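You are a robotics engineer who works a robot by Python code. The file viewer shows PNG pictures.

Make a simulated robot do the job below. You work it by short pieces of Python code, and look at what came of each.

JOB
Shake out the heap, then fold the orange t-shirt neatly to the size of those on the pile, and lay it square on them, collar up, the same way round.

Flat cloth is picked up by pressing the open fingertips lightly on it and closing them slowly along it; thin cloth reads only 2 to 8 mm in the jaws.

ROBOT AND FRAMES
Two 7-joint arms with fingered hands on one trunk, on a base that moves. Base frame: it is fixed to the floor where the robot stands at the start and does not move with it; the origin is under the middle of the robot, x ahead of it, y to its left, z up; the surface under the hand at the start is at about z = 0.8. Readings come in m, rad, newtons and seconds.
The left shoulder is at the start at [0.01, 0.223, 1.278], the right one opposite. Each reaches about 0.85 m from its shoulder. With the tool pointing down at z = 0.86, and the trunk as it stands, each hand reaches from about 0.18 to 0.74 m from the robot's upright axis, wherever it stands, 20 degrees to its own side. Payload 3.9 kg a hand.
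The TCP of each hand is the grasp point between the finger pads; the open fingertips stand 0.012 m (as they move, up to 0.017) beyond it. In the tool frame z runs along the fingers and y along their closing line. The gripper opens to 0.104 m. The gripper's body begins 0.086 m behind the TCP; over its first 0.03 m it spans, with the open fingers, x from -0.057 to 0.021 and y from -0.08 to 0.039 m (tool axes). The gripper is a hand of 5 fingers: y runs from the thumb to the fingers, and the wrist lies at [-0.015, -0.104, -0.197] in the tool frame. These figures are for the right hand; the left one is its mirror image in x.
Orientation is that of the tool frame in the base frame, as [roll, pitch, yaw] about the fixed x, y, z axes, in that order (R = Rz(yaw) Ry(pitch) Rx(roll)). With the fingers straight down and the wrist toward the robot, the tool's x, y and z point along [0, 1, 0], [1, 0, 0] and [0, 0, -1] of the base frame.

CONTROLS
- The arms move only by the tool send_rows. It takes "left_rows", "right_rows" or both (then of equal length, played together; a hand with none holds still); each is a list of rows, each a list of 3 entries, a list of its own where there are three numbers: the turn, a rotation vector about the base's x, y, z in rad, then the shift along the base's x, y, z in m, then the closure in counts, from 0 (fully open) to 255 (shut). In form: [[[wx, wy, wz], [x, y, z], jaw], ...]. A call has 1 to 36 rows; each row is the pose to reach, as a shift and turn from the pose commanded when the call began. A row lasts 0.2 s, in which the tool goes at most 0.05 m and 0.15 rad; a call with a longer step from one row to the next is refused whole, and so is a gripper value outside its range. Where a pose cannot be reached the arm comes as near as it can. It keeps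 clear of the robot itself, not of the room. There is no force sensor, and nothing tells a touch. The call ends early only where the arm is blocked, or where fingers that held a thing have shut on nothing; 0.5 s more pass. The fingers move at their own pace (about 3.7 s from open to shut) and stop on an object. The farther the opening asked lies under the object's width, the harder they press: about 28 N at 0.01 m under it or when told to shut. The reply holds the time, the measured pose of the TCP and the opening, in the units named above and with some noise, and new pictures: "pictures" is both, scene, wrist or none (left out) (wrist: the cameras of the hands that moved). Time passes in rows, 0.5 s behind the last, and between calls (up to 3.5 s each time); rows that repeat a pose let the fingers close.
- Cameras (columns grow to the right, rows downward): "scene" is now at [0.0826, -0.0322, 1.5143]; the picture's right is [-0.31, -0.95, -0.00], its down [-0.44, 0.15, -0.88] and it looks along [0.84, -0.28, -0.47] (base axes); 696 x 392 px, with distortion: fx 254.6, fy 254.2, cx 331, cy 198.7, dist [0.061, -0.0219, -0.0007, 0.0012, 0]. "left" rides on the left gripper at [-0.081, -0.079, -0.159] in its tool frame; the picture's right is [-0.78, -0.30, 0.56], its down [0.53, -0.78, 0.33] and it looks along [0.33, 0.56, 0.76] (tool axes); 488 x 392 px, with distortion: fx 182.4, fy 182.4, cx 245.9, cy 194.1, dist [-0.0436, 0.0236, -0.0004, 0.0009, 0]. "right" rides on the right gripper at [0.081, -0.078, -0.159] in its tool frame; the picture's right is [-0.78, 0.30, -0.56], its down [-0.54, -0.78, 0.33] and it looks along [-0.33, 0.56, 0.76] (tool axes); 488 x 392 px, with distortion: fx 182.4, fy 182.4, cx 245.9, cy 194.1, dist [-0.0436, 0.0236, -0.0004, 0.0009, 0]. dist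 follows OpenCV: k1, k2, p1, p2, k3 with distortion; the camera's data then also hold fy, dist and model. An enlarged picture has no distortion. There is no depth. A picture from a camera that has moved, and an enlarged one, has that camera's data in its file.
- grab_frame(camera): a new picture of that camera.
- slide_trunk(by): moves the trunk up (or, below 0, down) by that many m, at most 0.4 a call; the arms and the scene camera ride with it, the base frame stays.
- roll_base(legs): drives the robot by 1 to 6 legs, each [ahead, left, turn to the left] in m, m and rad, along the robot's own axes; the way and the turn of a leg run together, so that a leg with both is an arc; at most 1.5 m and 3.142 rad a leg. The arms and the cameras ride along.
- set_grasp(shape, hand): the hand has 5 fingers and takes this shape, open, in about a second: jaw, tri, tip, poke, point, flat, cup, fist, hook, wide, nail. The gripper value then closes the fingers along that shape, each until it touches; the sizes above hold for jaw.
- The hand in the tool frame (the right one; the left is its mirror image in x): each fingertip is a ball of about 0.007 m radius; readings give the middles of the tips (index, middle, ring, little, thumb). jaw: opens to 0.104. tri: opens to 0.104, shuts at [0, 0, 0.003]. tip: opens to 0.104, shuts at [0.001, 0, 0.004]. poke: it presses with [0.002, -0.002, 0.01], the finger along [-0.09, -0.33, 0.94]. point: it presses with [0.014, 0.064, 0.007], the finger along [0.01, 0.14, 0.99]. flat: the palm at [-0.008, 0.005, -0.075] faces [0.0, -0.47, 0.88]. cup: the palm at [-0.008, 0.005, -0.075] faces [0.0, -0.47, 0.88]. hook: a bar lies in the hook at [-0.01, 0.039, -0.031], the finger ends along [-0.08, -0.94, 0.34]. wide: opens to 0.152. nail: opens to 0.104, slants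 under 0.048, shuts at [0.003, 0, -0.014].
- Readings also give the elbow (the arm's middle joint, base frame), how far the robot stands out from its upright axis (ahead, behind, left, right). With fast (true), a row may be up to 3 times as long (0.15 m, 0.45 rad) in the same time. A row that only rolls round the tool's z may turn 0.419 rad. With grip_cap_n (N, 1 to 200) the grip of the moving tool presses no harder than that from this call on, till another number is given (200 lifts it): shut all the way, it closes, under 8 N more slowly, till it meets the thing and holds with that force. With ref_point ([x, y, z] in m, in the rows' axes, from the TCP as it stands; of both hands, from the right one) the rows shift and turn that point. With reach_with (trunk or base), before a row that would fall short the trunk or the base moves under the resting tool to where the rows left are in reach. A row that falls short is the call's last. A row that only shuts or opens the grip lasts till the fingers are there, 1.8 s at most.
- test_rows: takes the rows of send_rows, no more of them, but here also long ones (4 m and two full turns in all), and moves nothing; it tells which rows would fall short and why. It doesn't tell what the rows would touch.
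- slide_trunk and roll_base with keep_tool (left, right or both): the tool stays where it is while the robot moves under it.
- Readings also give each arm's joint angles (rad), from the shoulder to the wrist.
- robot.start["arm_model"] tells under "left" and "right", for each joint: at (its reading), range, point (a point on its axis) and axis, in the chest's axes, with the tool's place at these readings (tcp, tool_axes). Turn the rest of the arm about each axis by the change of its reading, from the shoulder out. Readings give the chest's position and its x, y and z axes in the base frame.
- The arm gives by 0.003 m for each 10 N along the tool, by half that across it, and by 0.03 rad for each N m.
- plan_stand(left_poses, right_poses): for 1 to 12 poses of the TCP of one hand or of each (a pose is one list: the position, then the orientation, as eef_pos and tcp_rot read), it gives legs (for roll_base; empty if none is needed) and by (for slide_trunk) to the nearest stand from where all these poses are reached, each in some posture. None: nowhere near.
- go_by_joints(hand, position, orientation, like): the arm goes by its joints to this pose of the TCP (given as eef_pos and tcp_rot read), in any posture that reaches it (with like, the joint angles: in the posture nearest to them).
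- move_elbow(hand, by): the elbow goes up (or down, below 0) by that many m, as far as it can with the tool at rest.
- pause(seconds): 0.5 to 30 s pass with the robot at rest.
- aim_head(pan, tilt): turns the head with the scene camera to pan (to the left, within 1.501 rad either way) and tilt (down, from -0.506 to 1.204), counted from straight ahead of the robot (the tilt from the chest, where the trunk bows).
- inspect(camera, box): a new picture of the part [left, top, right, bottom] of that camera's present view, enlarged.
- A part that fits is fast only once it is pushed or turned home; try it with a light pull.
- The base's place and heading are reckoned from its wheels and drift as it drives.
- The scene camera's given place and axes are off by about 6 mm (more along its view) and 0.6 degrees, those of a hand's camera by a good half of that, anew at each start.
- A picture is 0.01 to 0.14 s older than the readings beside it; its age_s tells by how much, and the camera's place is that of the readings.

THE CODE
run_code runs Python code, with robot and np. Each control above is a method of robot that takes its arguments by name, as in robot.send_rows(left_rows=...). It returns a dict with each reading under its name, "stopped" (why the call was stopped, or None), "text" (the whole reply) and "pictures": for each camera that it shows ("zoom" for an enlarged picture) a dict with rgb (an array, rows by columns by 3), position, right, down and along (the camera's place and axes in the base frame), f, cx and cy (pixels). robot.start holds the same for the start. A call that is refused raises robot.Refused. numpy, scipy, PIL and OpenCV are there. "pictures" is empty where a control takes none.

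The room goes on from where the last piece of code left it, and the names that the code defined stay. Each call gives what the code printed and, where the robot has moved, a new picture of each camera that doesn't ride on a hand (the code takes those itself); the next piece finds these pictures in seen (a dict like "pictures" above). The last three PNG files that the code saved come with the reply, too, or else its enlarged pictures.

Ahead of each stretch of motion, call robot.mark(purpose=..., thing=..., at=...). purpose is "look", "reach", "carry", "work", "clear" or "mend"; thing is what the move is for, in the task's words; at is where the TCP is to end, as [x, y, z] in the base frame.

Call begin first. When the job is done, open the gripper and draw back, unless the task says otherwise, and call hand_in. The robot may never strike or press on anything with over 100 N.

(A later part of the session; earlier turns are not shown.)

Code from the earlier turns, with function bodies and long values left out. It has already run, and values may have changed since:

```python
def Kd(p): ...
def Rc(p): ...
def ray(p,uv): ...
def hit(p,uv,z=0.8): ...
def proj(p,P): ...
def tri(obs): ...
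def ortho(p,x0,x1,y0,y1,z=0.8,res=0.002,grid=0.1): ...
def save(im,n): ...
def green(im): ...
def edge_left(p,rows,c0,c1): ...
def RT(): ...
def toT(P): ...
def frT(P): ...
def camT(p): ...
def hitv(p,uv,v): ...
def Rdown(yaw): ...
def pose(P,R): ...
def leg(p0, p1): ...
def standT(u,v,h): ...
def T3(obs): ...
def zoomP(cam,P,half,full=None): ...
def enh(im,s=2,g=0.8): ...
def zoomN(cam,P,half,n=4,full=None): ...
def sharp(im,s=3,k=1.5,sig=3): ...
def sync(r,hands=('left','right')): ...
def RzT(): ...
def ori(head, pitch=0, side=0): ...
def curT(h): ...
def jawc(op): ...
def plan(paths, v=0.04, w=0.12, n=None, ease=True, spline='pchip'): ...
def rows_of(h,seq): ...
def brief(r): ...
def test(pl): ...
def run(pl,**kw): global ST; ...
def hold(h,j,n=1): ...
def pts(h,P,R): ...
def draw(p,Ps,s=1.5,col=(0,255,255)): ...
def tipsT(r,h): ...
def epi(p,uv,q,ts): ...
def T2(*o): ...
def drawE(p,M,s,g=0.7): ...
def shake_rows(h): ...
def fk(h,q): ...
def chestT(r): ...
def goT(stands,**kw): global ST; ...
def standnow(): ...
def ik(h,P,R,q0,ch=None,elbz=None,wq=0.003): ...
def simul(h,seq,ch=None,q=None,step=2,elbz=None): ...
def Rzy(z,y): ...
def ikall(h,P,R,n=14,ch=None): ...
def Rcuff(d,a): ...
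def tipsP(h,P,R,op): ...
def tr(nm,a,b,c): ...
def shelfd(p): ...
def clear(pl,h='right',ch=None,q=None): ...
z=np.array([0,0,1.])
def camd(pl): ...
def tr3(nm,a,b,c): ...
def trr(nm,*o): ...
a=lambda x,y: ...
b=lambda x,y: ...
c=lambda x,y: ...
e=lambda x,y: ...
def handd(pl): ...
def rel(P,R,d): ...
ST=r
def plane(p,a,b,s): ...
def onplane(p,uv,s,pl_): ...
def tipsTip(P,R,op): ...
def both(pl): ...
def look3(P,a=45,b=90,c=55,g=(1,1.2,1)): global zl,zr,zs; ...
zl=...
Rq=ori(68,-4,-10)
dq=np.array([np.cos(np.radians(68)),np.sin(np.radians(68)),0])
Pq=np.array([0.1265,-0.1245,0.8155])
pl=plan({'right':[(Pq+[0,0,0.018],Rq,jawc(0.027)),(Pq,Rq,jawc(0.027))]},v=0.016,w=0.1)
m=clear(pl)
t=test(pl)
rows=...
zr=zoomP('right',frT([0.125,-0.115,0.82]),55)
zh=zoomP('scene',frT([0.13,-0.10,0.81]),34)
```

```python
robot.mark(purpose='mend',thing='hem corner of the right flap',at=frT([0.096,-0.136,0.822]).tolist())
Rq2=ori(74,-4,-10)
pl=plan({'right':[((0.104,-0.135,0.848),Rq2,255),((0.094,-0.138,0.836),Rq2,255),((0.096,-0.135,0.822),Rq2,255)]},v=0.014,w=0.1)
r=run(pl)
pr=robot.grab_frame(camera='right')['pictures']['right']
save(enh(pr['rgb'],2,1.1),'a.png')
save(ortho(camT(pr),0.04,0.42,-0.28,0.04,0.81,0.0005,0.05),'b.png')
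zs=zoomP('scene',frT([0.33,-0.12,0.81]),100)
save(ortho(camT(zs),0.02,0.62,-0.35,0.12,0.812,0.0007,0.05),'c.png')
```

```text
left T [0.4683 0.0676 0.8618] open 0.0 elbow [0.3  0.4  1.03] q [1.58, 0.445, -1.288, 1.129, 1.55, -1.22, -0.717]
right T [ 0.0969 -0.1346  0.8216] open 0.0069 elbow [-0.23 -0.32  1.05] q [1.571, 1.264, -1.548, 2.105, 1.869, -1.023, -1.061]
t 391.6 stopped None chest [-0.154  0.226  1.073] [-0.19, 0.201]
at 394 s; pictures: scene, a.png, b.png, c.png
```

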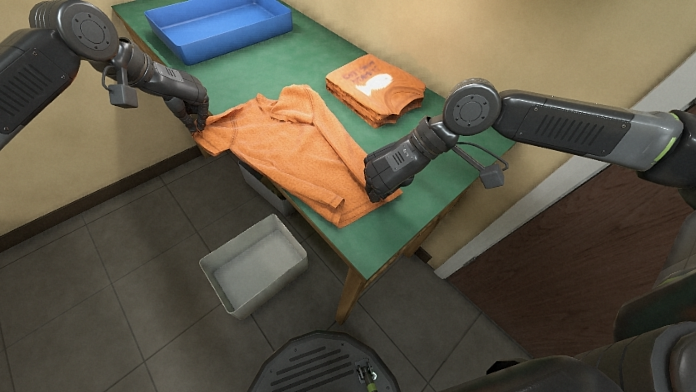

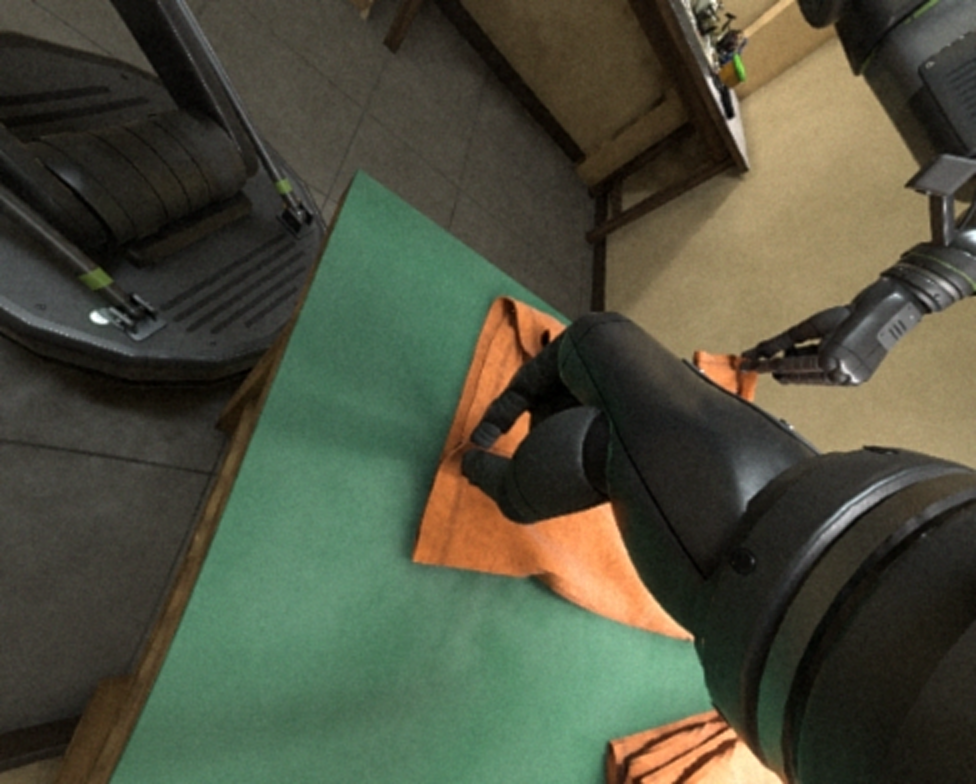

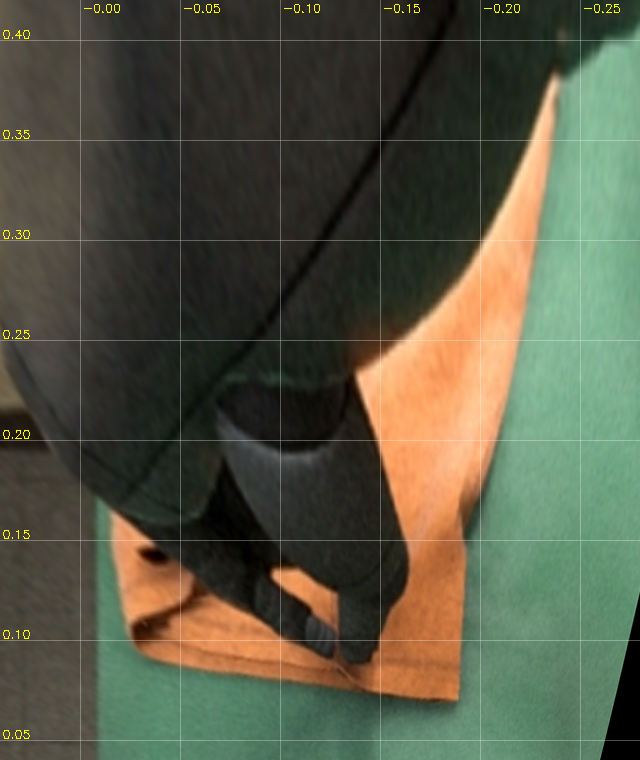

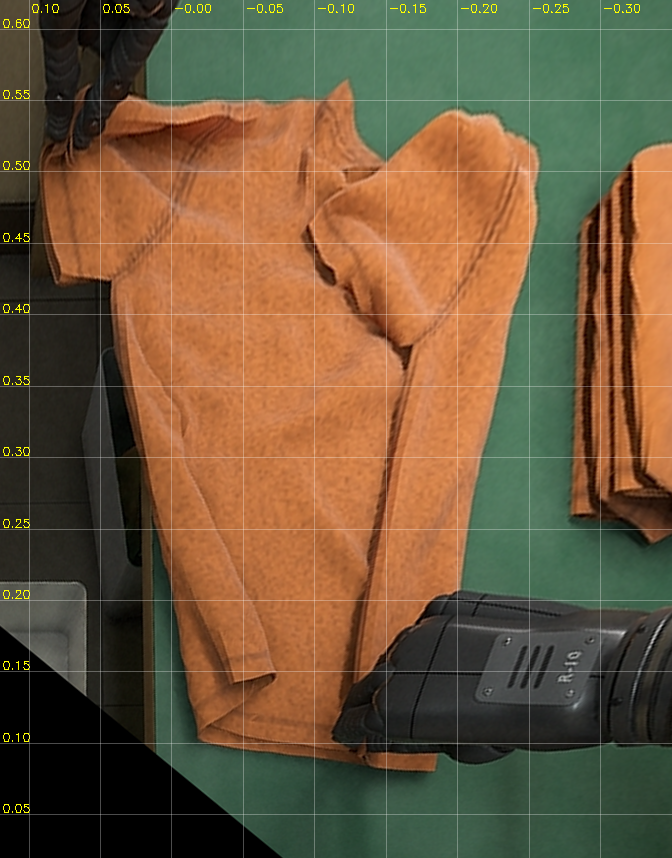

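```python
robot.mark(purpose='clear',thing='hem corner of the right flap',at=frT([0.10,-0.122,0.85]).tolist())
P,R,_=curT('right'); d=np.array([np.cos(np.radians(74)),np.sin(np.radians(74)),0])
rows=[(P+d*0.003+z*0.0,R,jawc(0.014)),(P+d*0.006+z*0.001,R,jawc(0.021)),(P+d*0.008+z*0.004,R,jawc(0.027)),(P+d*0.009+z*0.012,R,jawc(0.027)),(P+d*0.011+z*0.024,R,jawc(0.027))]
r=run({'right':rows})
zr=zoomP('right',frT([0.115,-0.10,0.82]),65); save(enh(zr['rgb'],1,1.0),'a.png')
zh=zoomP('scene',frT([0.13,-0.09,0.81]),34); save(enh(zh['rgb'],1,0.9),'b.png')
```

```text
left T [0.4684 0.0677 0.8618] open 0.0 elbow [0.3  0.4  1.03] q [1.58, 0.445, -1.288, 1.129, 1.55, -1.22, -0.719]
right T [ 0.0995 -0.1244  0.8461] open 0.0278 elbow [-0.23 -0.32  1.06] q [1.611, 1.248, -1.51, 2.129, 1.885, -1.066, -0.995]
t 395.3 stopped None chest [-0.154  0.226  1.073] [-0.19, 0.201]
at 395 s; pictures: scene, a.png, b.png
```

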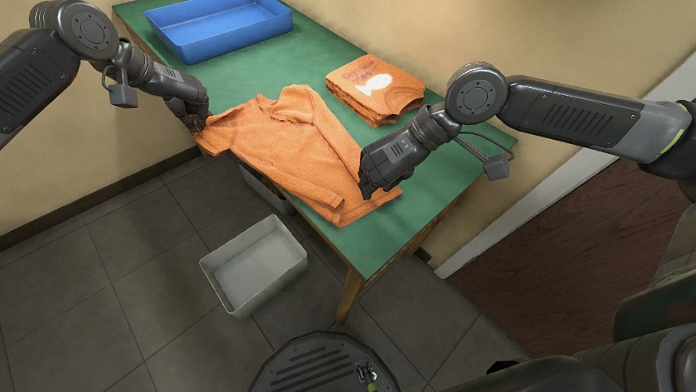

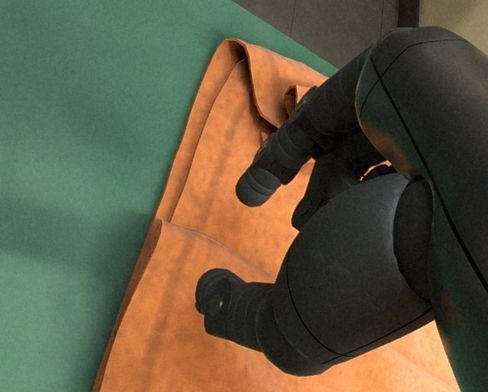

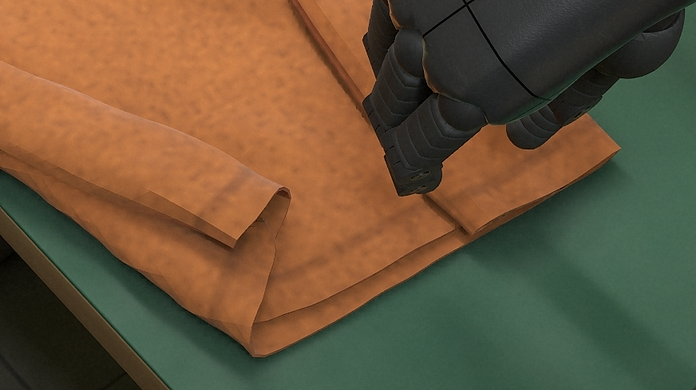

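```python
Rq=ori(100,-2,-10); dq=np.array([np.cos(np.radians(100)),np.sin(np.radians(100)),0])
Pq=np.array([0.1425,-0.048,0.826])
print(tipsTip(Pq,Rq,0.024), tipsTip(Pq+dq*0.010,Rq,0.0))
robot.mark(purpose='reach',thing='hem corner of the left flap',at=frT(Pq).tolist())
pl=plan({'right':[(Pq+[-0.004,-0.006,0.028],Rq,jawc(0.027)),(Pq,Rq,jawc(0.027))]},v=0.022,w=0.12)
m=clear(pl); t=test(pl); print(t['text'][:40],len(pl['right']))
if 'short' not in t['text'] and m[0]>0.085 and m[1]>0.085:
    r=run(pl); print(tipsT(r,'right'))
    zr=zoomP('right',frT([0.135,-0.045,0.82]),48); save(enh(zr['rgb'],1,1.0),'a.png')
    zh=zoomP('scene',frT([0.135,-0.05,0.82]),28); save(enh(zh['rgb'],1,0.9),'b.png')
```

```text
[[ 0.1397 -0.0293  0.8224]
 [ 0.1462 -0.0667  0.8247]] [[ 0.1401 -0.0313  0.8228]
 [ 0.1423 -0.045   0.8243]]
right shelf dist elbow/forearm/cam, wall dist elbow [0.218 0.157 0.235 0.231] last elbow [-0.12 -0.3   1.04]
7 rows: every row is in reach
every row is in reach
right fingertips a 7
left T [0.4686 0.0679 0.8618] open 0.0 elbow [0.3  0.4  1.03] q [1.583, 0.449, -1.286, 1.134, 1.55, -1.222, -0.714]
right T [ 0.1437 -0.0478  0.8263] open 0.0277 elbow [-0.12 -0.3   1.04] q [1.602, 0.913, -1.552, 1.96, 1.998, -1.152, -1.306]
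t 397.1 stopped None chest [-0.153  0.226  1.072] [-0.19, 0.201]
[[ 0.1401 -0.0276  0.8225]
 [ 0.1452 -0.0493  0.8739]
 [ 0.159  -0.0495  0.8859]
 [ 0.1687 -0.0492  0.8937]
 [ 0.1483 -0.0688  0.8242]]
at 397 s; pictures: scene, a.png, b.png
```

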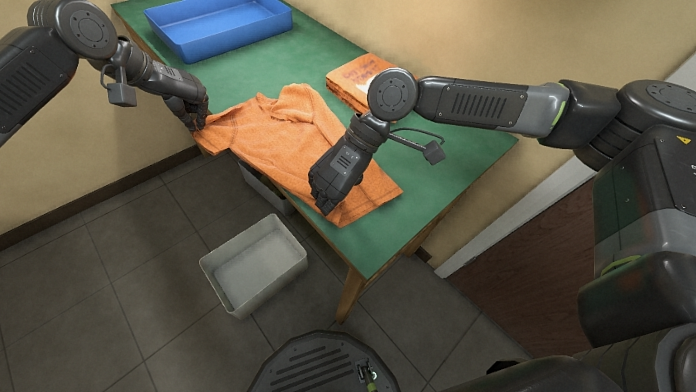

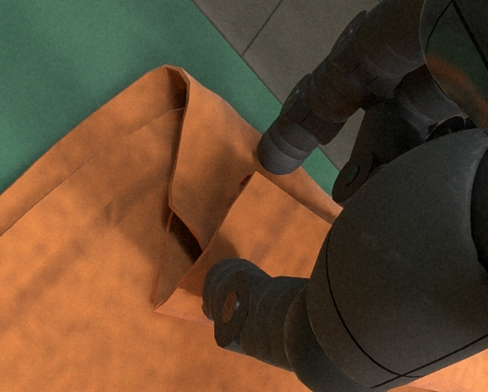

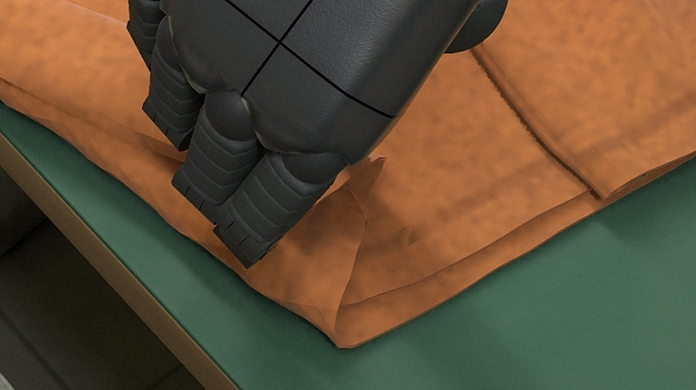

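```python
robot.mark(purpose='work',thing='left flap of the orange t-shirt',at=frT([0.138,-0.036,0.845]).tolist())
P1=Pq+[0,0,-0.004]
rows=[(P1+z*0.0005,Rq,jawc(0.022)),(P1+dq*0.001,Rq,jawc(0.015)),(P1+dq*0.002,Rq,jawc(0.008)),(P1+dq*0.003,Rq,255),(P1+dq*0.003,Rq,255),(P1+dq*0.005+[0,0,0.008],Rq,255),(P1+dq*0.012+[-0.003,0,0.022],Rq,255)]
r=run({'right':rows})
zr=zoomP('right',frT([0.135,-0.045,0.83]),55); save(enh(zr['rgb'],1,1.0),'a.png')
zh=zoomP('scene',frT([0.135,-0.05,0.82]),30); save(enh(zh['rgb'],1,0.9),'b.png')
zl=zoomP('left',frT([0.135,-0.05,0.82]),35); save(enh(zl['rgb'],1,0.9),'c.png')
```

```text
left T [0.4685 0.0681 0.8618] open 0.0 elbow [0.3  0.4  1.03] q [1.583, 0.447, -1.286, 1.134, 1.55, -1.222, -0.714]
right T [ 0.1379 -0.036   0.8437] open 0.0058 elbow [-0.12 -0.31  1.05] q [1.627, 0.909, -1.527, 2.005, 2.002, -1.162, -1.241]
t 399.0 stopped None chest [-0.153  0.226  1.072] [-0.19, 0.201]
Traceback (most recent call last):
  File "code161", line 7, in <module>
    zl=zoomP('left',frT([0.135,-0.05,0.82]),35); save(enh(zl['rgb'],1,0.9),'c.png')
  File "code11", line 7, in zoomP
    return robot.inspect(camera=cam,box=box)['pictures']['zoom']
           ~~~~~~~~~~~~~^^^^^^^^^^^^^^^^^^^^
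Refused: 489 is not a number from 0 to 488
at 399 s; pictures: scene, a.png, b.png
```

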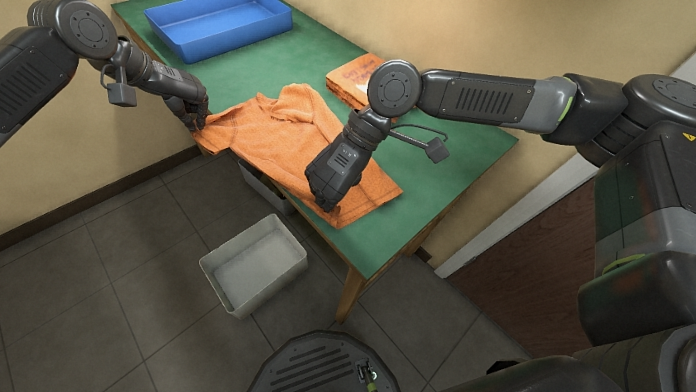

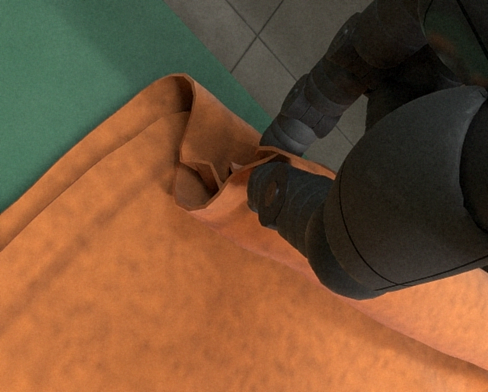

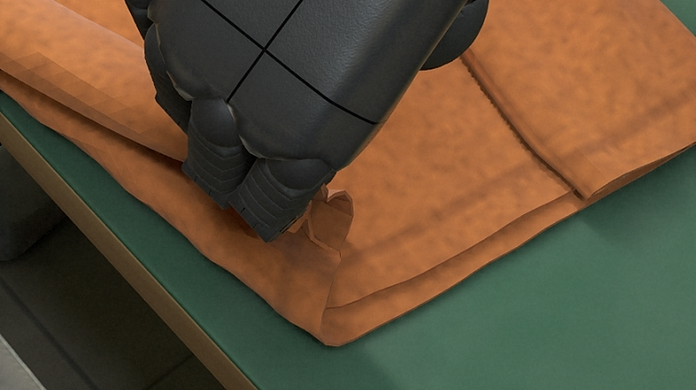

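```python
robot.mark(purpose='work',thing='left flap of the orange t-shirt',at=frT([0.122,0.046,0.886]).tolist())
pl=plan({'right':[((0.130,0.005,0.882),ori(92,0,-8),255),((0.121,0.044,0.884),ori(86,-4,-8),255)],
         'left':[((0.475,0.056,0.882),ori(-98,-4,10),255),((0.481,0.042,0.900),ori(-98,0,10),255)]},v=0.02,w=0.1)
m=clear(pl); t=test(pl); print(t['text'][:60],len(pl['right']),camd(pl))
if 'short' not in t['text'] and m[0]>0.085 and m[1]>0.085:
    r=run(pl)
    zs=zoomP('scene',frT([0.33,-0.08,0.83]),100); save(zs['rgb'],'a.png')
    pr=robot.grab_frame(camera='right')['pictures']['right']; save(enh(pr['rgb'],2,1.1),'b.png')
    pL=robot.grab_frame(camera='left')['pictures']['left']; save(enh(pL['rgb'],2,1.0),'c.png')
```

```text
right shelf dist elbow/forearm/cam, wall dist elbow [0.163 0.141 0.239 0.245] last elbow [-0.08 -0.29  1.08]
7 rows: every row is in reach
every row is in reach
left fingertips at the last pose, as n 7 0.3388879814984689
left T [0.4815 0.0427 0.9   ] open 0.0 elbow [0.3  0.39 1.04] q [1.597, 0.408, -1.199, 1.035, 1.616, -1.194, -0.789]
right T [0.1218 0.0446 0.8837] open 0.0057 elbow [-0.08 -0.29  1.08] q [1.775, 0.778, -1.559, 2.217, 1.822, -1.023, -0.595]
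t 400.8 stopped None chest [-0.153  0.227  1.073] [-0.19, 0.201]
at 402 s; pictures: scene, a.png, b.png, c.png
```

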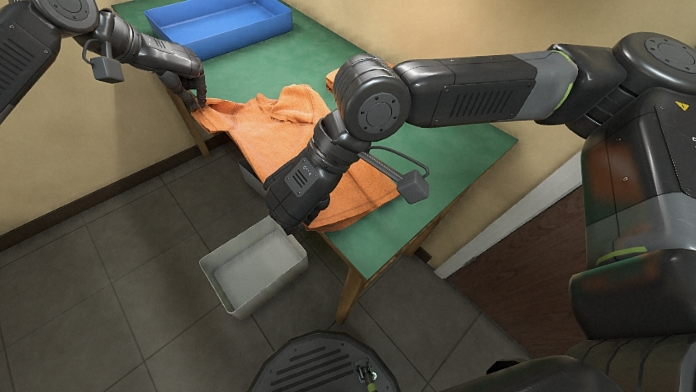

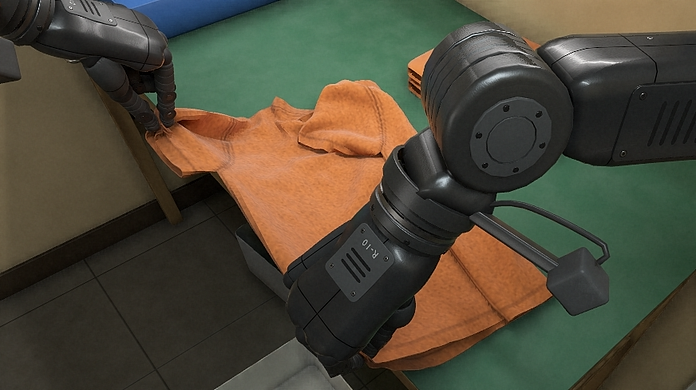

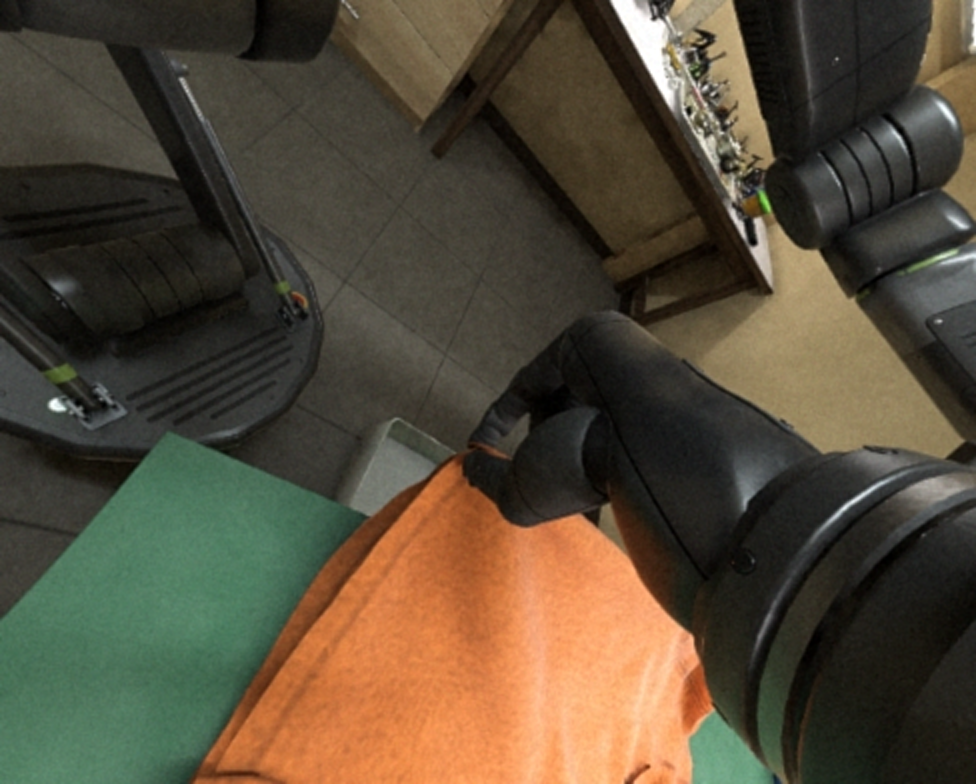

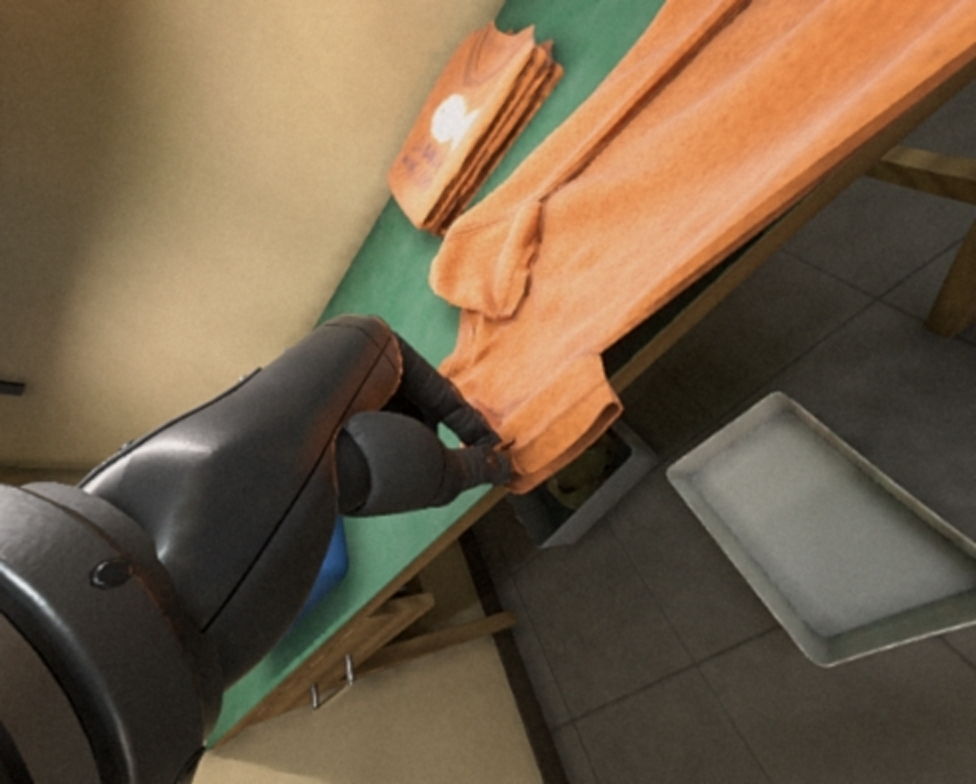

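```python
save(ortho(camT(zs),0.02,0.62,-0.35,0.12,0.808,0.0007,0.05),'a.png')
z1=zoomP('scene',frT([0.48,-0.02,0.86]),36); save(enh(z1['rgb'],1,0.85),'b.png')
z2=zoomP('left',frT([0.46,0.02,0.88]),60); save(enh(z2['rgb'],1,0.85),'c.png')
```

```text
at 402 s; pictures: a.png, b.png, c.png
```

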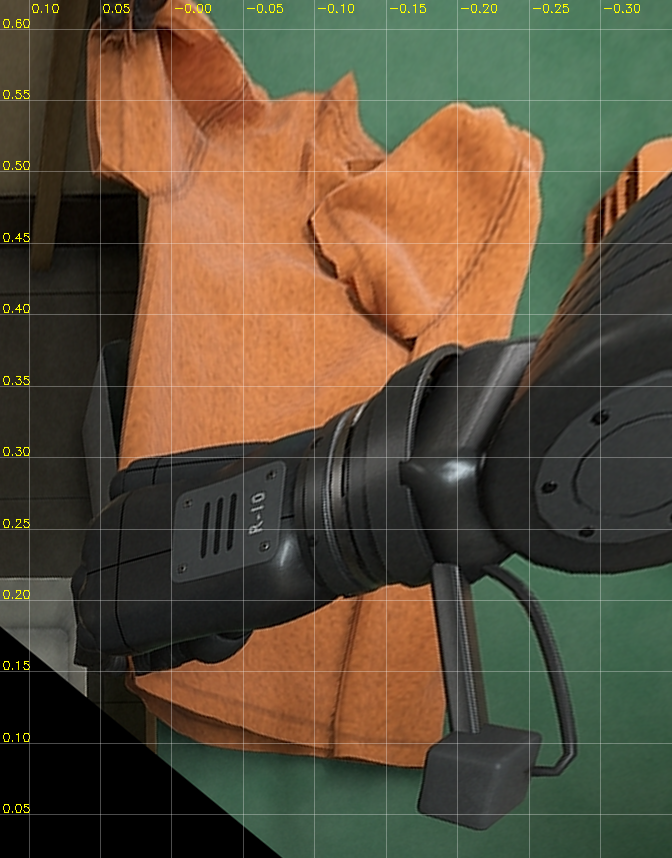

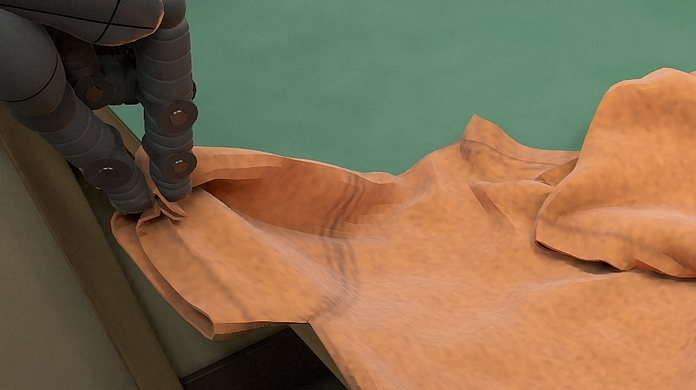

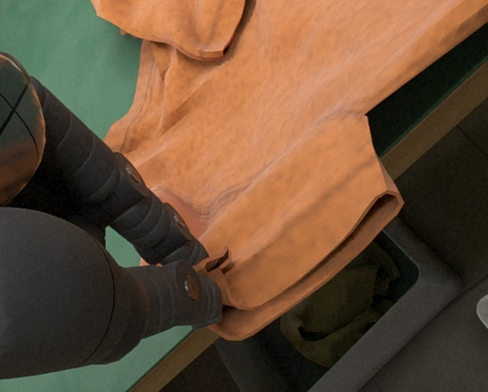

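```python
print('armpit L',T2((z1,(308,322),1),(z2,(365,116),1)))
print('cuff lower',T2((z1,(213,336),1),(z2,(400,197),1)))
print('cuff top',T2((z1,(112,222),1),(z2,(228,338),1)))
print('R cuff top',T2((z1,(536,240),1),(z2,(222,57),1)))
print('HPS L', toT(hit(z1,(474,116),0.812)), 'shoulder pt', toT(hit(z1,(378,176),0.82)))
print(camT(zs)['position'])
```

```text
armpit L (array([0.4102, 0.0312, 0.8729]), array([0.0044, 0.0044]))
cuff lower (array([0.4168, 0.0642, 0.8798]), array([0.0051, 0.0051]))
cuff top (array([0.4783, 0.0699, 0.8974]), array([0.0052, 0.0052]))
R cuff top (array([ 0.4531, -0.0917,  0.8238]), array([0.0035, 0.0035]))
HPS L [[ 0.5628 -0.1226  0.812 ]] shoulder pt [[ 0.5389 -0.056   0.82  ]]
[-0.0461  0.1529  1.2607]
at 402 s; pictures: none, as the robot has not moved
```

```python
Lw=[((0.473,0.0,0.928),ori(-97,2,10),255),((0.463,-0.055,0.940),ori(-95,5,11),255),((0.455,-0.105,0.929),ori(-93,9,12),255),((0.448,-0.148,0.898),ori(-91,12,12),255),((0.444,-0.172,0.864),ori(-90,14,12),255)]
Rw=[((0.117,0.024,0.883),ori(85,-4,-8),255),((0.113,0.002,0.880),ori(84,-3,-8),255),((0.109,-0.021,0.872),ori(83,-2,-8),255),((0.106,-0.041,0.856),ori(82,0,-8),255),((0.104,-0.053,0.838),ori(81,2,-8),255)]
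pl=plan({'right':Rw,'left':Lw},v=0.028,w=0.1)
m=clear(pl); t=test(pl); print(t['text'][:200],len(pl['right']),camd(pl))
print([round(float(np.linalg.norm(a[0]-b[0])),3) for a,b in zip(pl['left'],pl['right'])])
if 'short' not in t['text'] and m[0]>0.085 and m[1]>0.085:
    robot.mark(purpose='work',thing='left flap of the orange t-shirt',at=frT([0.444,-0.172,0.864]).tolist())
    r=run(pl)
    zs=zoomP('scene',frT([0.33,-0.10,0.83]),100); save(ortho(camT(zs),0.02,0.62,-0.35,0.12,0.812,0.0007,0.05),'a.png')
    pr=robot.grab_frame(camera='right')['pictures']['right']; save(enh(pr['rgb'],2,1.1),'b.png')
    pL=robot.grab_frame(camera='left')['pictures']['left']; save(enh(pL['rgb'],2,1.0),'c.png')
```

```text
right shelf dist elbow/forearm/cam, wall dist elbow [0.166 0.141 0.247 0.232] last elbow [-0.18 -0.32  1.05]
11 rows: every row is in reach
every row is in reach
left fingertips at the last pose, as now bent (base frame): [[0.73, -0.352, 0.861], [0.735, -0.326, 0.921], [0.75, -0.326, 0.931], [0.761, -0.327, 0.938], [0.735, -0.339, 0.859]] 11 0.2799634424411521
[0.36, 0.36, 0.359, 0.359, 0.36, 0.36, 0.361, 0.361, 0.361, 0.361, 0.361]
left T [ 0.4446 -0.172   0.8649] open 0.0 elbow [0.24 0.23 1.03] q [1.599, -0.131, -1.332, 0.468, 1.7, -0.737, -0.789]
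right T [ 0.1044 -0.0532  0.8381] open 0.0057 elbow [-0.18 -0.32  1.05] q [1.627, 1.117, -1.588, 2.166, 1.939, -0.97, -0.988]
t 405.0 stopped None chest [-0.154  0.225  1.073] [-0.19, 0.201]
at 405 s; pictures: scene, a.png, b.png, c.png
```

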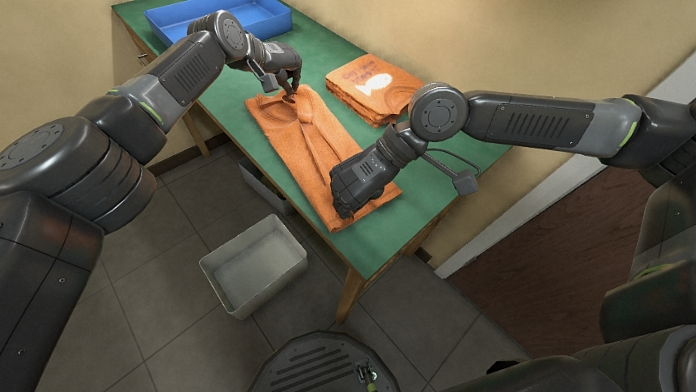

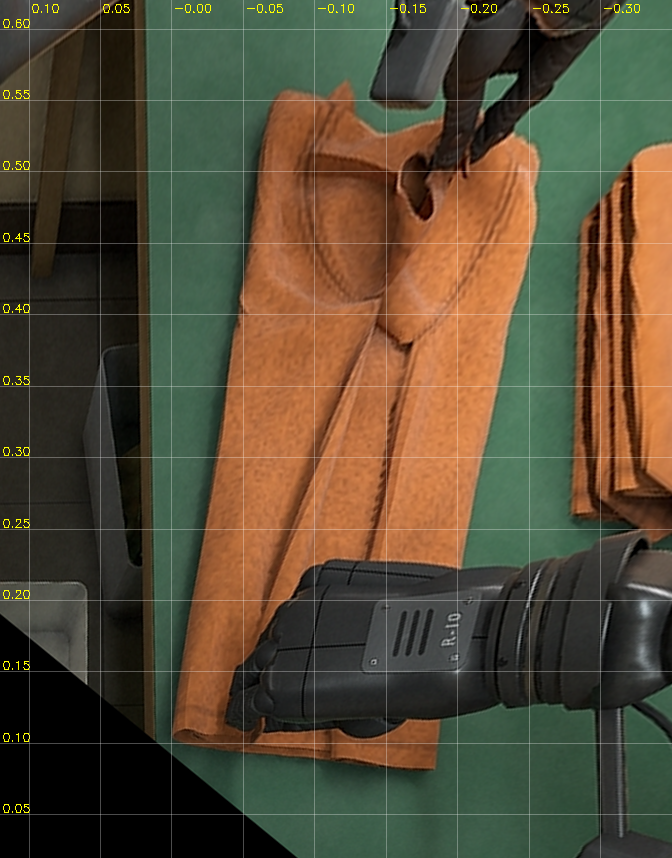

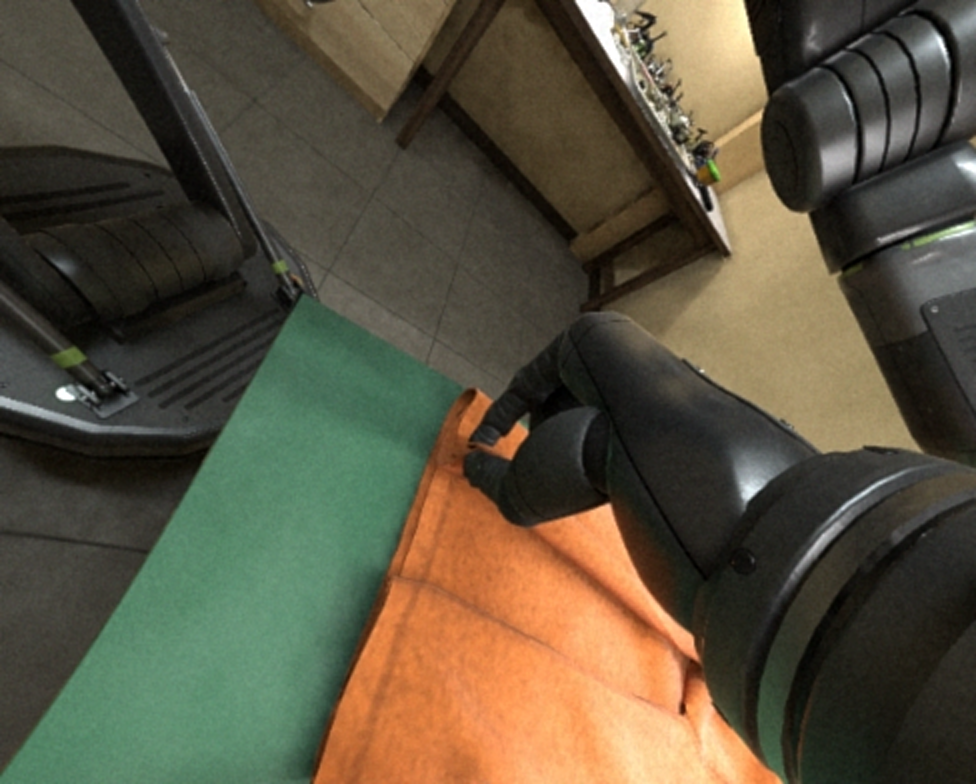

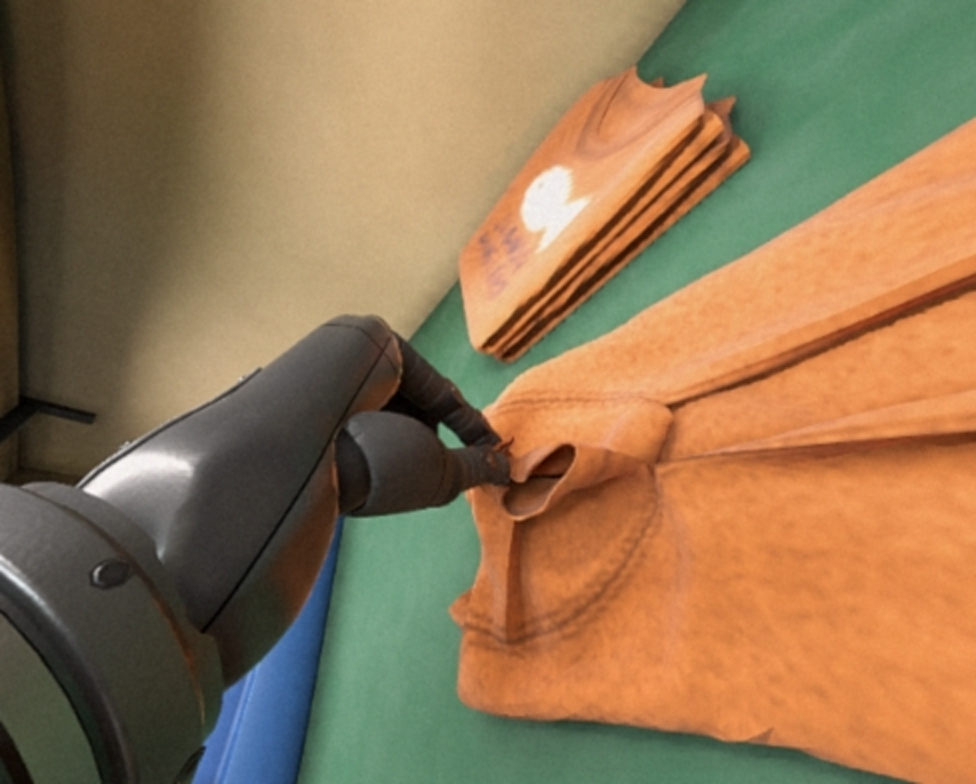

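```python
z1=zoomP('scene',frT([0.45,-0.15,0.84]),36); save(enh(z1['rgb'],1,0.85),'a.png')
z2=zoomP('left',frT([0.44,-0.15,0.84]),62); save(enh(z2['rgb'],1,0.95),'b.png')
z3=zoomP('right',frT([0.42,-0.15,0.84]),36); save(enh(z3['rgb'],1,0.95),'c.png')
```

```text
at 405 s; pictures: a.png, b.png, c.png
```

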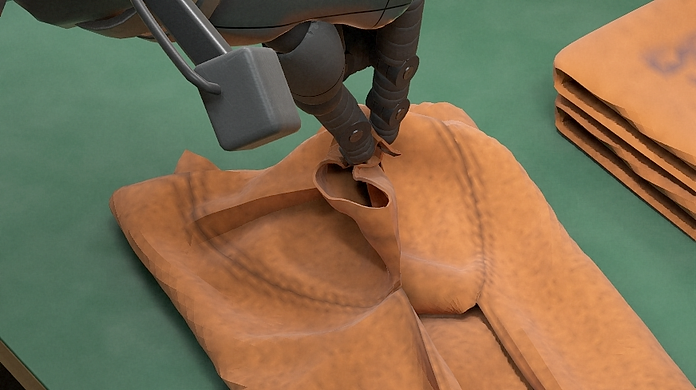

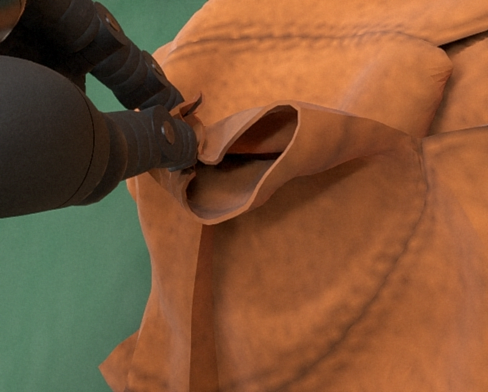

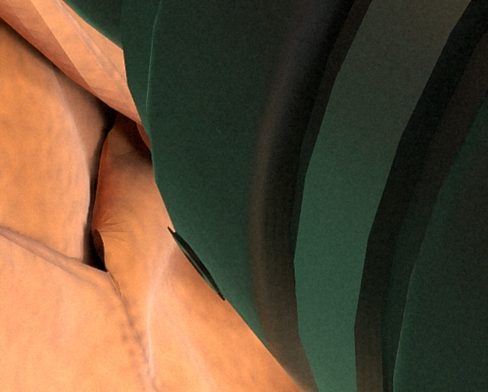

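```python
PL=np.array([0.443,-0.189,0.847]); RL=ori(-88,9,13); dL=np.array([0.03,-1,0.])
PR=np.array([0.103,-0.060,0.8215]); RR=ori(81,3,-8); dR=-np.array([np.cos(np.radians(81)),np.sin(np.radians(81)),0])
p1=plan({'right':[(PR,RR,255)],'left':[(PL,RL,255)]},v=0.012,w=0.1)
Lr=[(PL+dL*0.003,RL,jawc(0.007)),(PL+dL*0.006,RL,jawc(0.014)),(PL+dL*0.009+z*0.001,RL,jawc(0.021)),(PL+dL*0.011+z*0.004,RL,jawc(0.026)),(PL+dL*0.012+z*0.012,RL,jawc(0.026)),(PL+dL*0.010+z*0.026,RL,jawc(0.026))]
Rr=[(PR+dR*0.002,RR,jawc(0.010)),(PR+dR*0.005,RR,jawc(0.016)),(PR+dR*0.008+z*0.001,RR,jawc(0.022)),(PR+dR*0.010+z*0.004,RR,jawc(0.027)),(PR+dR*0.011+z*0.012,RR,jawc(0.027)),(PR+dR*0.012+z*0.026,RR,jawc(0.027))]
pl={'left':p1['left']+Lr,'right':p1['right']+Rr}
m=clear(pl); t=test(pl); print(t['text'][:300],len(pl['right']))
if 'short' not in t['text'] and m[0]>0.085 and m[1]>0.085:
    robot.mark(purpose='work',thing='left flap of the orange t-shirt',at=frT(PL).tolist())
    r=run(p1)
    robot.mark(purpose='clear',thing='left flap of the orange t-shirt',at=frT(Lr[-1][0]).tolist())
    r=run({'left':Lr,'right':Rr})
    zs=zoomP('scene',frT([0.33,-0.10,0.83]),100); save(ortho(camT(zs),0.02,0.62,-0.35,0.12,0.812,0.0007,0.05),'a.png')
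    z1=zoomP('scene',frT([0.45,-0.15,0.84]),36); save(enh(z1['rgb'],1,0.85),'b.png')
    z2=zoomP('left',frT([0.44,-0.15,0.83]),68); save(enh(z2['rgb'],1,0.95),'c.png')
```

```text
right shelf dist elbow/forearm/cam, wall dist elbow [0.258 0.179 0.248 0.23 ] last elbow [-0.2  -0.32  1.05]
10 rows: left hand would fall short: row 3, 4, 5, 6, 7, 8, 9, 10 (row 3: the arm is stretched; short by 0.008 m and 0.035 rad; the last pose is in reach with the trunk moved by -0.05 m; with reach_with the robot looks for a place from which the rows are in reach)
left hand would fall short: row 3, 4, 5, 6, 7, 8, 9, 10 (row 3: the arm is stretched; short by 0.008 m and 0.035 rad; the last pose is in reach with the trunk moved by -0.05 m; with reach_with the robot looks for a place from which the rows are in reach)
left fingertips at the last pose, as now bent 10
at 405 s; pictures: scene
```

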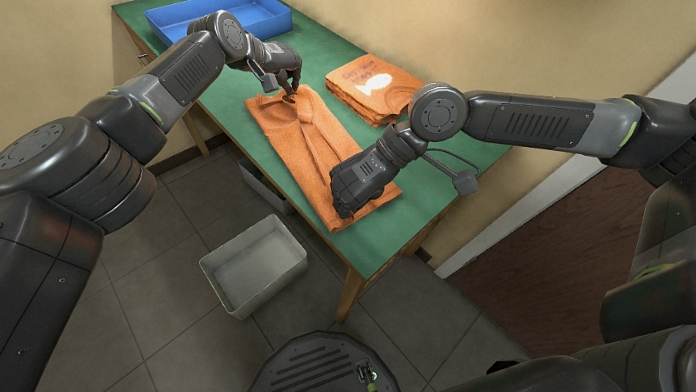

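```python
PL=np.array([0.445,-0.189,0.847]); RL=ori(-48,14,-2); dL=np.array([np.cos(np.radians(-48)),np.sin(np.radians(-48)),0.])
p1=plan({'right':[(PR,RR,255)],'left':[(PL,RL,255)]},v=0.012,w=0.13)
Lr=[(PL+dL*0.003,RL,jawc(0.007)),(PL+dL*0.006,RL,jawc(0.014)),(PL+dL*0.008+z*0.001,RL,jawc(0.021)),(PL+dL*0.009+z*0.004,RL,jawc(0.026)),(PL+dL*0.009+z*0.012,RL,jawc(0.026)),(PL+dL*0.007+z*0.026,RL,jawc(0.026))]
pl={'left':p1['left']+Lr,'right':p1['right']+Rr}
m=clear(pl); t=test(pl); print(t['text'][:300],len(pl['right']))
if 'short' not in t['text'] and m[0]>0.085 and m[1]>0.085:
    robot.mark(purpose='work',thing='left flap of the orange t-shirt',at=frT(PL).tolist())
    r=run(p1)
    zs=zoomP('scene',frT([0.33,-0.10,0.83]),100); save(ortho(camT(zs),0.02,0.62,-0.35,0.12,0.812,0.0007,0.05),'a.png')
    z1=zoomP('scene',frT([0.45,-0.15,0.84]),36); save(enh(z1['rgb'],1,0.85),'b.png')
    z2=zoomP('left',frT([0.44,-0.15,0.83]),68); save(enh(z2['rgb'],1,0.95),'c.png')
```

```text
right shelf dist elbow/forearm/cam, wall dist elbow [0.257 0.179 0.248 0.23 ] last elbow [-0.2  -0.32  1.05]
13 rows: every row is in reach
every row is in reach
left fingertips at the last pose, as now bent (base frame): [[0.734, -0.375, 0.87], [0.735, -0.346, 0.929], [0.749, -0.336, 0.935], [0.759, -0.33, 0.939], [0.729, -0.362, 0.868]]
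right fingertips at the last pose, as now bent (base frame): [[0.444, -0.129, 0.844], [0.441, -0.14 13
left T [ 0.4445 -0.1893  0.8468] open 0.0 elbow [0.23 0.21 1.04] q [1.641, -0.183, -1.648, 0.579, 1.164, -0.648, 0.585]
right T [ 0.1034 -0.0601  0.8214] open 0.0057 elbow [-0.19 -0.32  1.05] q [1.574, 1.136, -1.592, 2.14, 1.953, -0.944, -1.063]
t 407.5 stopped None chest [-0.154  0.225  1.073] [-0.19, 0.201]
at 407 s; pictures: scene, a.png, b.png, c.png
```

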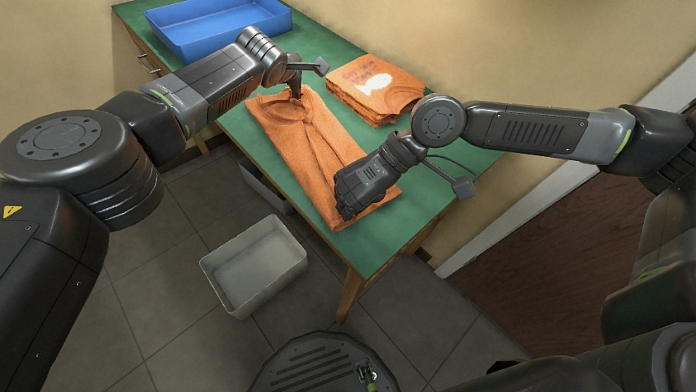

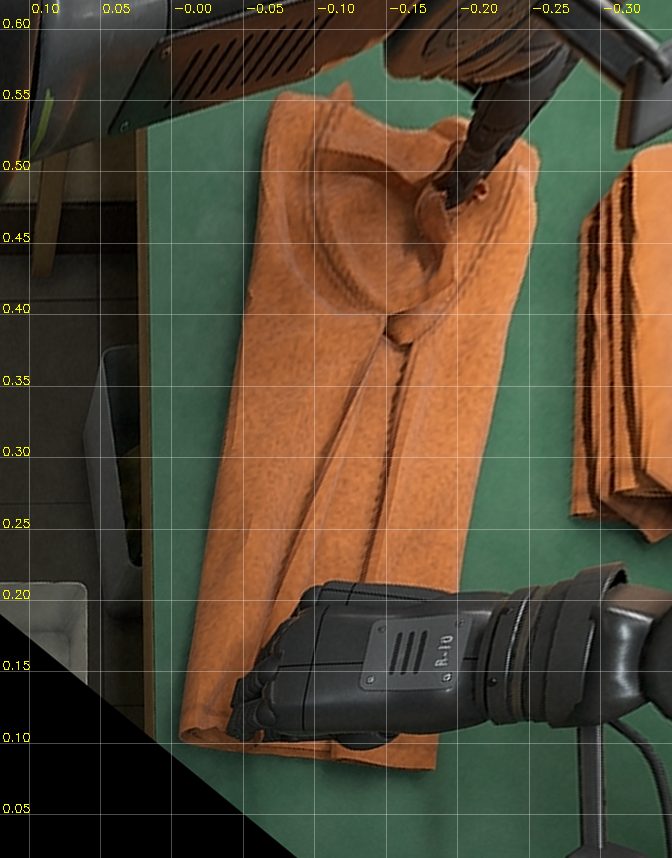

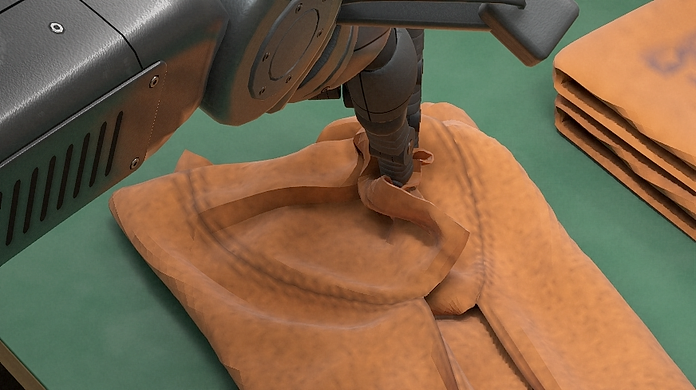

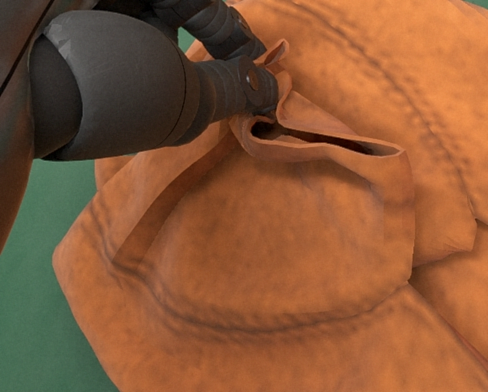

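```python
robot.mark(purpose='clear',thing='left flap of the orange t-shirt',at=frT(Lr[-1][0]).tolist())
r=run({'left':Lr,'right':Rr})
zs=zoomP('scene',frT([0.33,-0.10,0.83]),100); save(ortho(camT(zs),0.02,0.62,-0.35,0.12,0.812,0.0007,0.05),'a.png')
z1=zoomP('scene',frT([0.45,-0.15,0.84]),36); save(enh(z1['rgb'],1,0.85),'b.png')
z2=zoomP('left',frT([0.44,-0.16,0.83]),68); save(enh(z2['rgb'],1,0.95),'c.png')
```

```text
left T [ 0.4495 -0.194   0.8734] open 0.0241 elbow [0.22 0.2  1.05] q [1.672, -0.22, -1.593, 0.503, 1.213, -0.679, 0.49]
right T [ 0.1019 -0.0722  0.8481] open 0.0286 elbow [-0.2  -0.32  1.05] q [1.611, 1.166, -1.541, 2.131, 2.016, -1.018, -1.075]
t 409.1 stopped None chest [-0.154  0.225  1.073] [-0.19, 0.201]
at 410 s; pictures: scene, a.png, b.png, c.png
```

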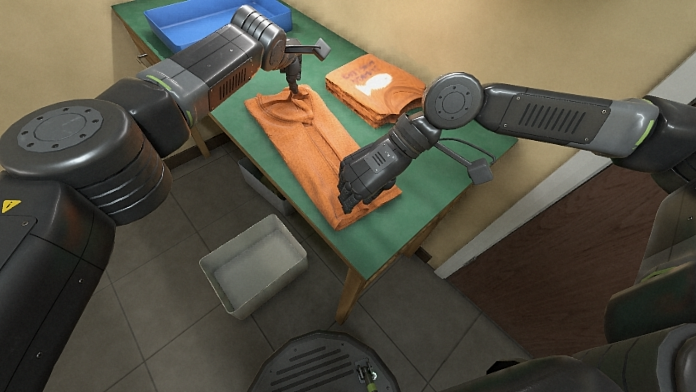

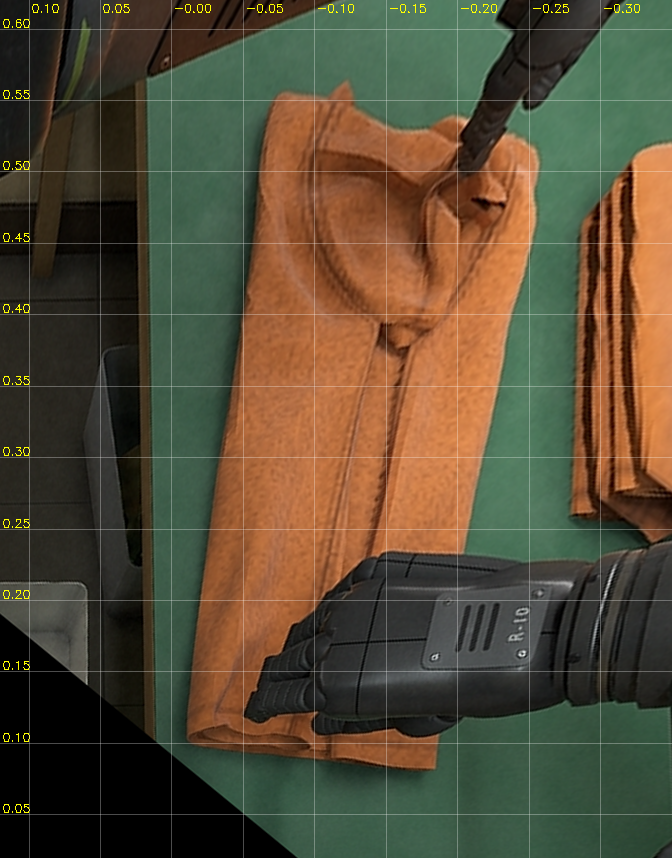

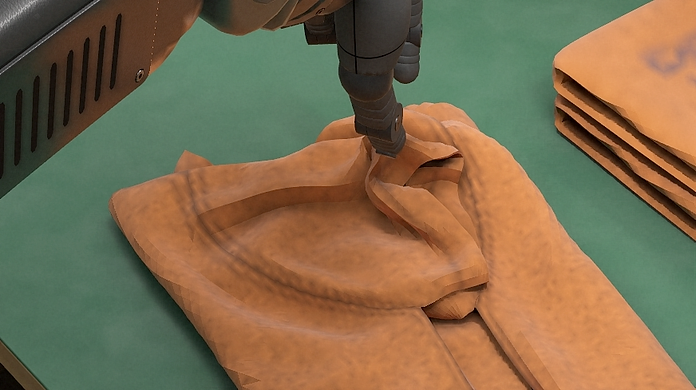

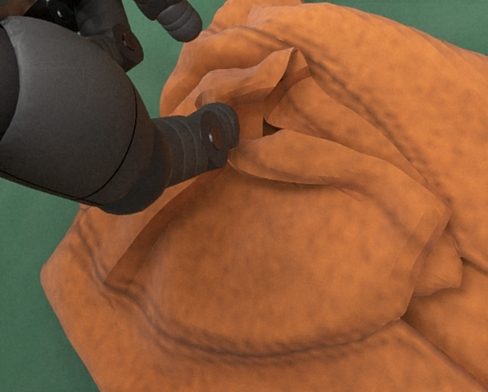

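```python
robot.mark(purpose='clear',thing='left sleeve of the orange t-shirt',at=frT([0.435,-0.17,0.905]).tolist())
pl=plan({'left':[((0.437,-0.172,0.903),ori(-52,14,-2),jawc(0.026))],'right':[((0.095,-0.10,0.872),ori(66,3,-4),jawc(0.027))]},v=0.02,w=0.1)
t=test(pl); print(t['text'][:100])
if 'short' not in t['text']:
    r=run(pl)
    z1=zoomP('scene',frT([0.45,-0.16,0.83]),32); save(enh(z1['rgb'],1,0.85),'a.png')
    z2=zoomP('left',frT([0.44,-0.17,0.83]),58); save(enh(z2['rgb'],1,0.95),'b.png')
    z3=zoomP('right',frT([0.42,-0.16,0.83]),34); save(enh(z3['rgb'],1,0.95),'c.png')
```

```text
5 rows: every row is in reach
every row is in reach
left fingertips at the last pose, as now bent (base frame): [[0.733, -0.359, 0
left T [ 0.4371 -0.1718  0.903 ] open 0.0241 elbow [0.25 0.25 1.08] q [1.751, -0.054, -1.641, 0.801, 1.234, -0.719, 0.578]
right T [ 0.096  -0.1004  0.8723] open 0.0286 elbow [-0.23 -0.32  1.06] q [1.662, 1.262, -1.511, 2.15, 2.002, -1.025, -0.836]
t 411.0 stopped None chest [-0.154  0.225  1.073] [-0.19, 0.201]
at 411 s; pictures: scene, a.png, b.png, c.png
```

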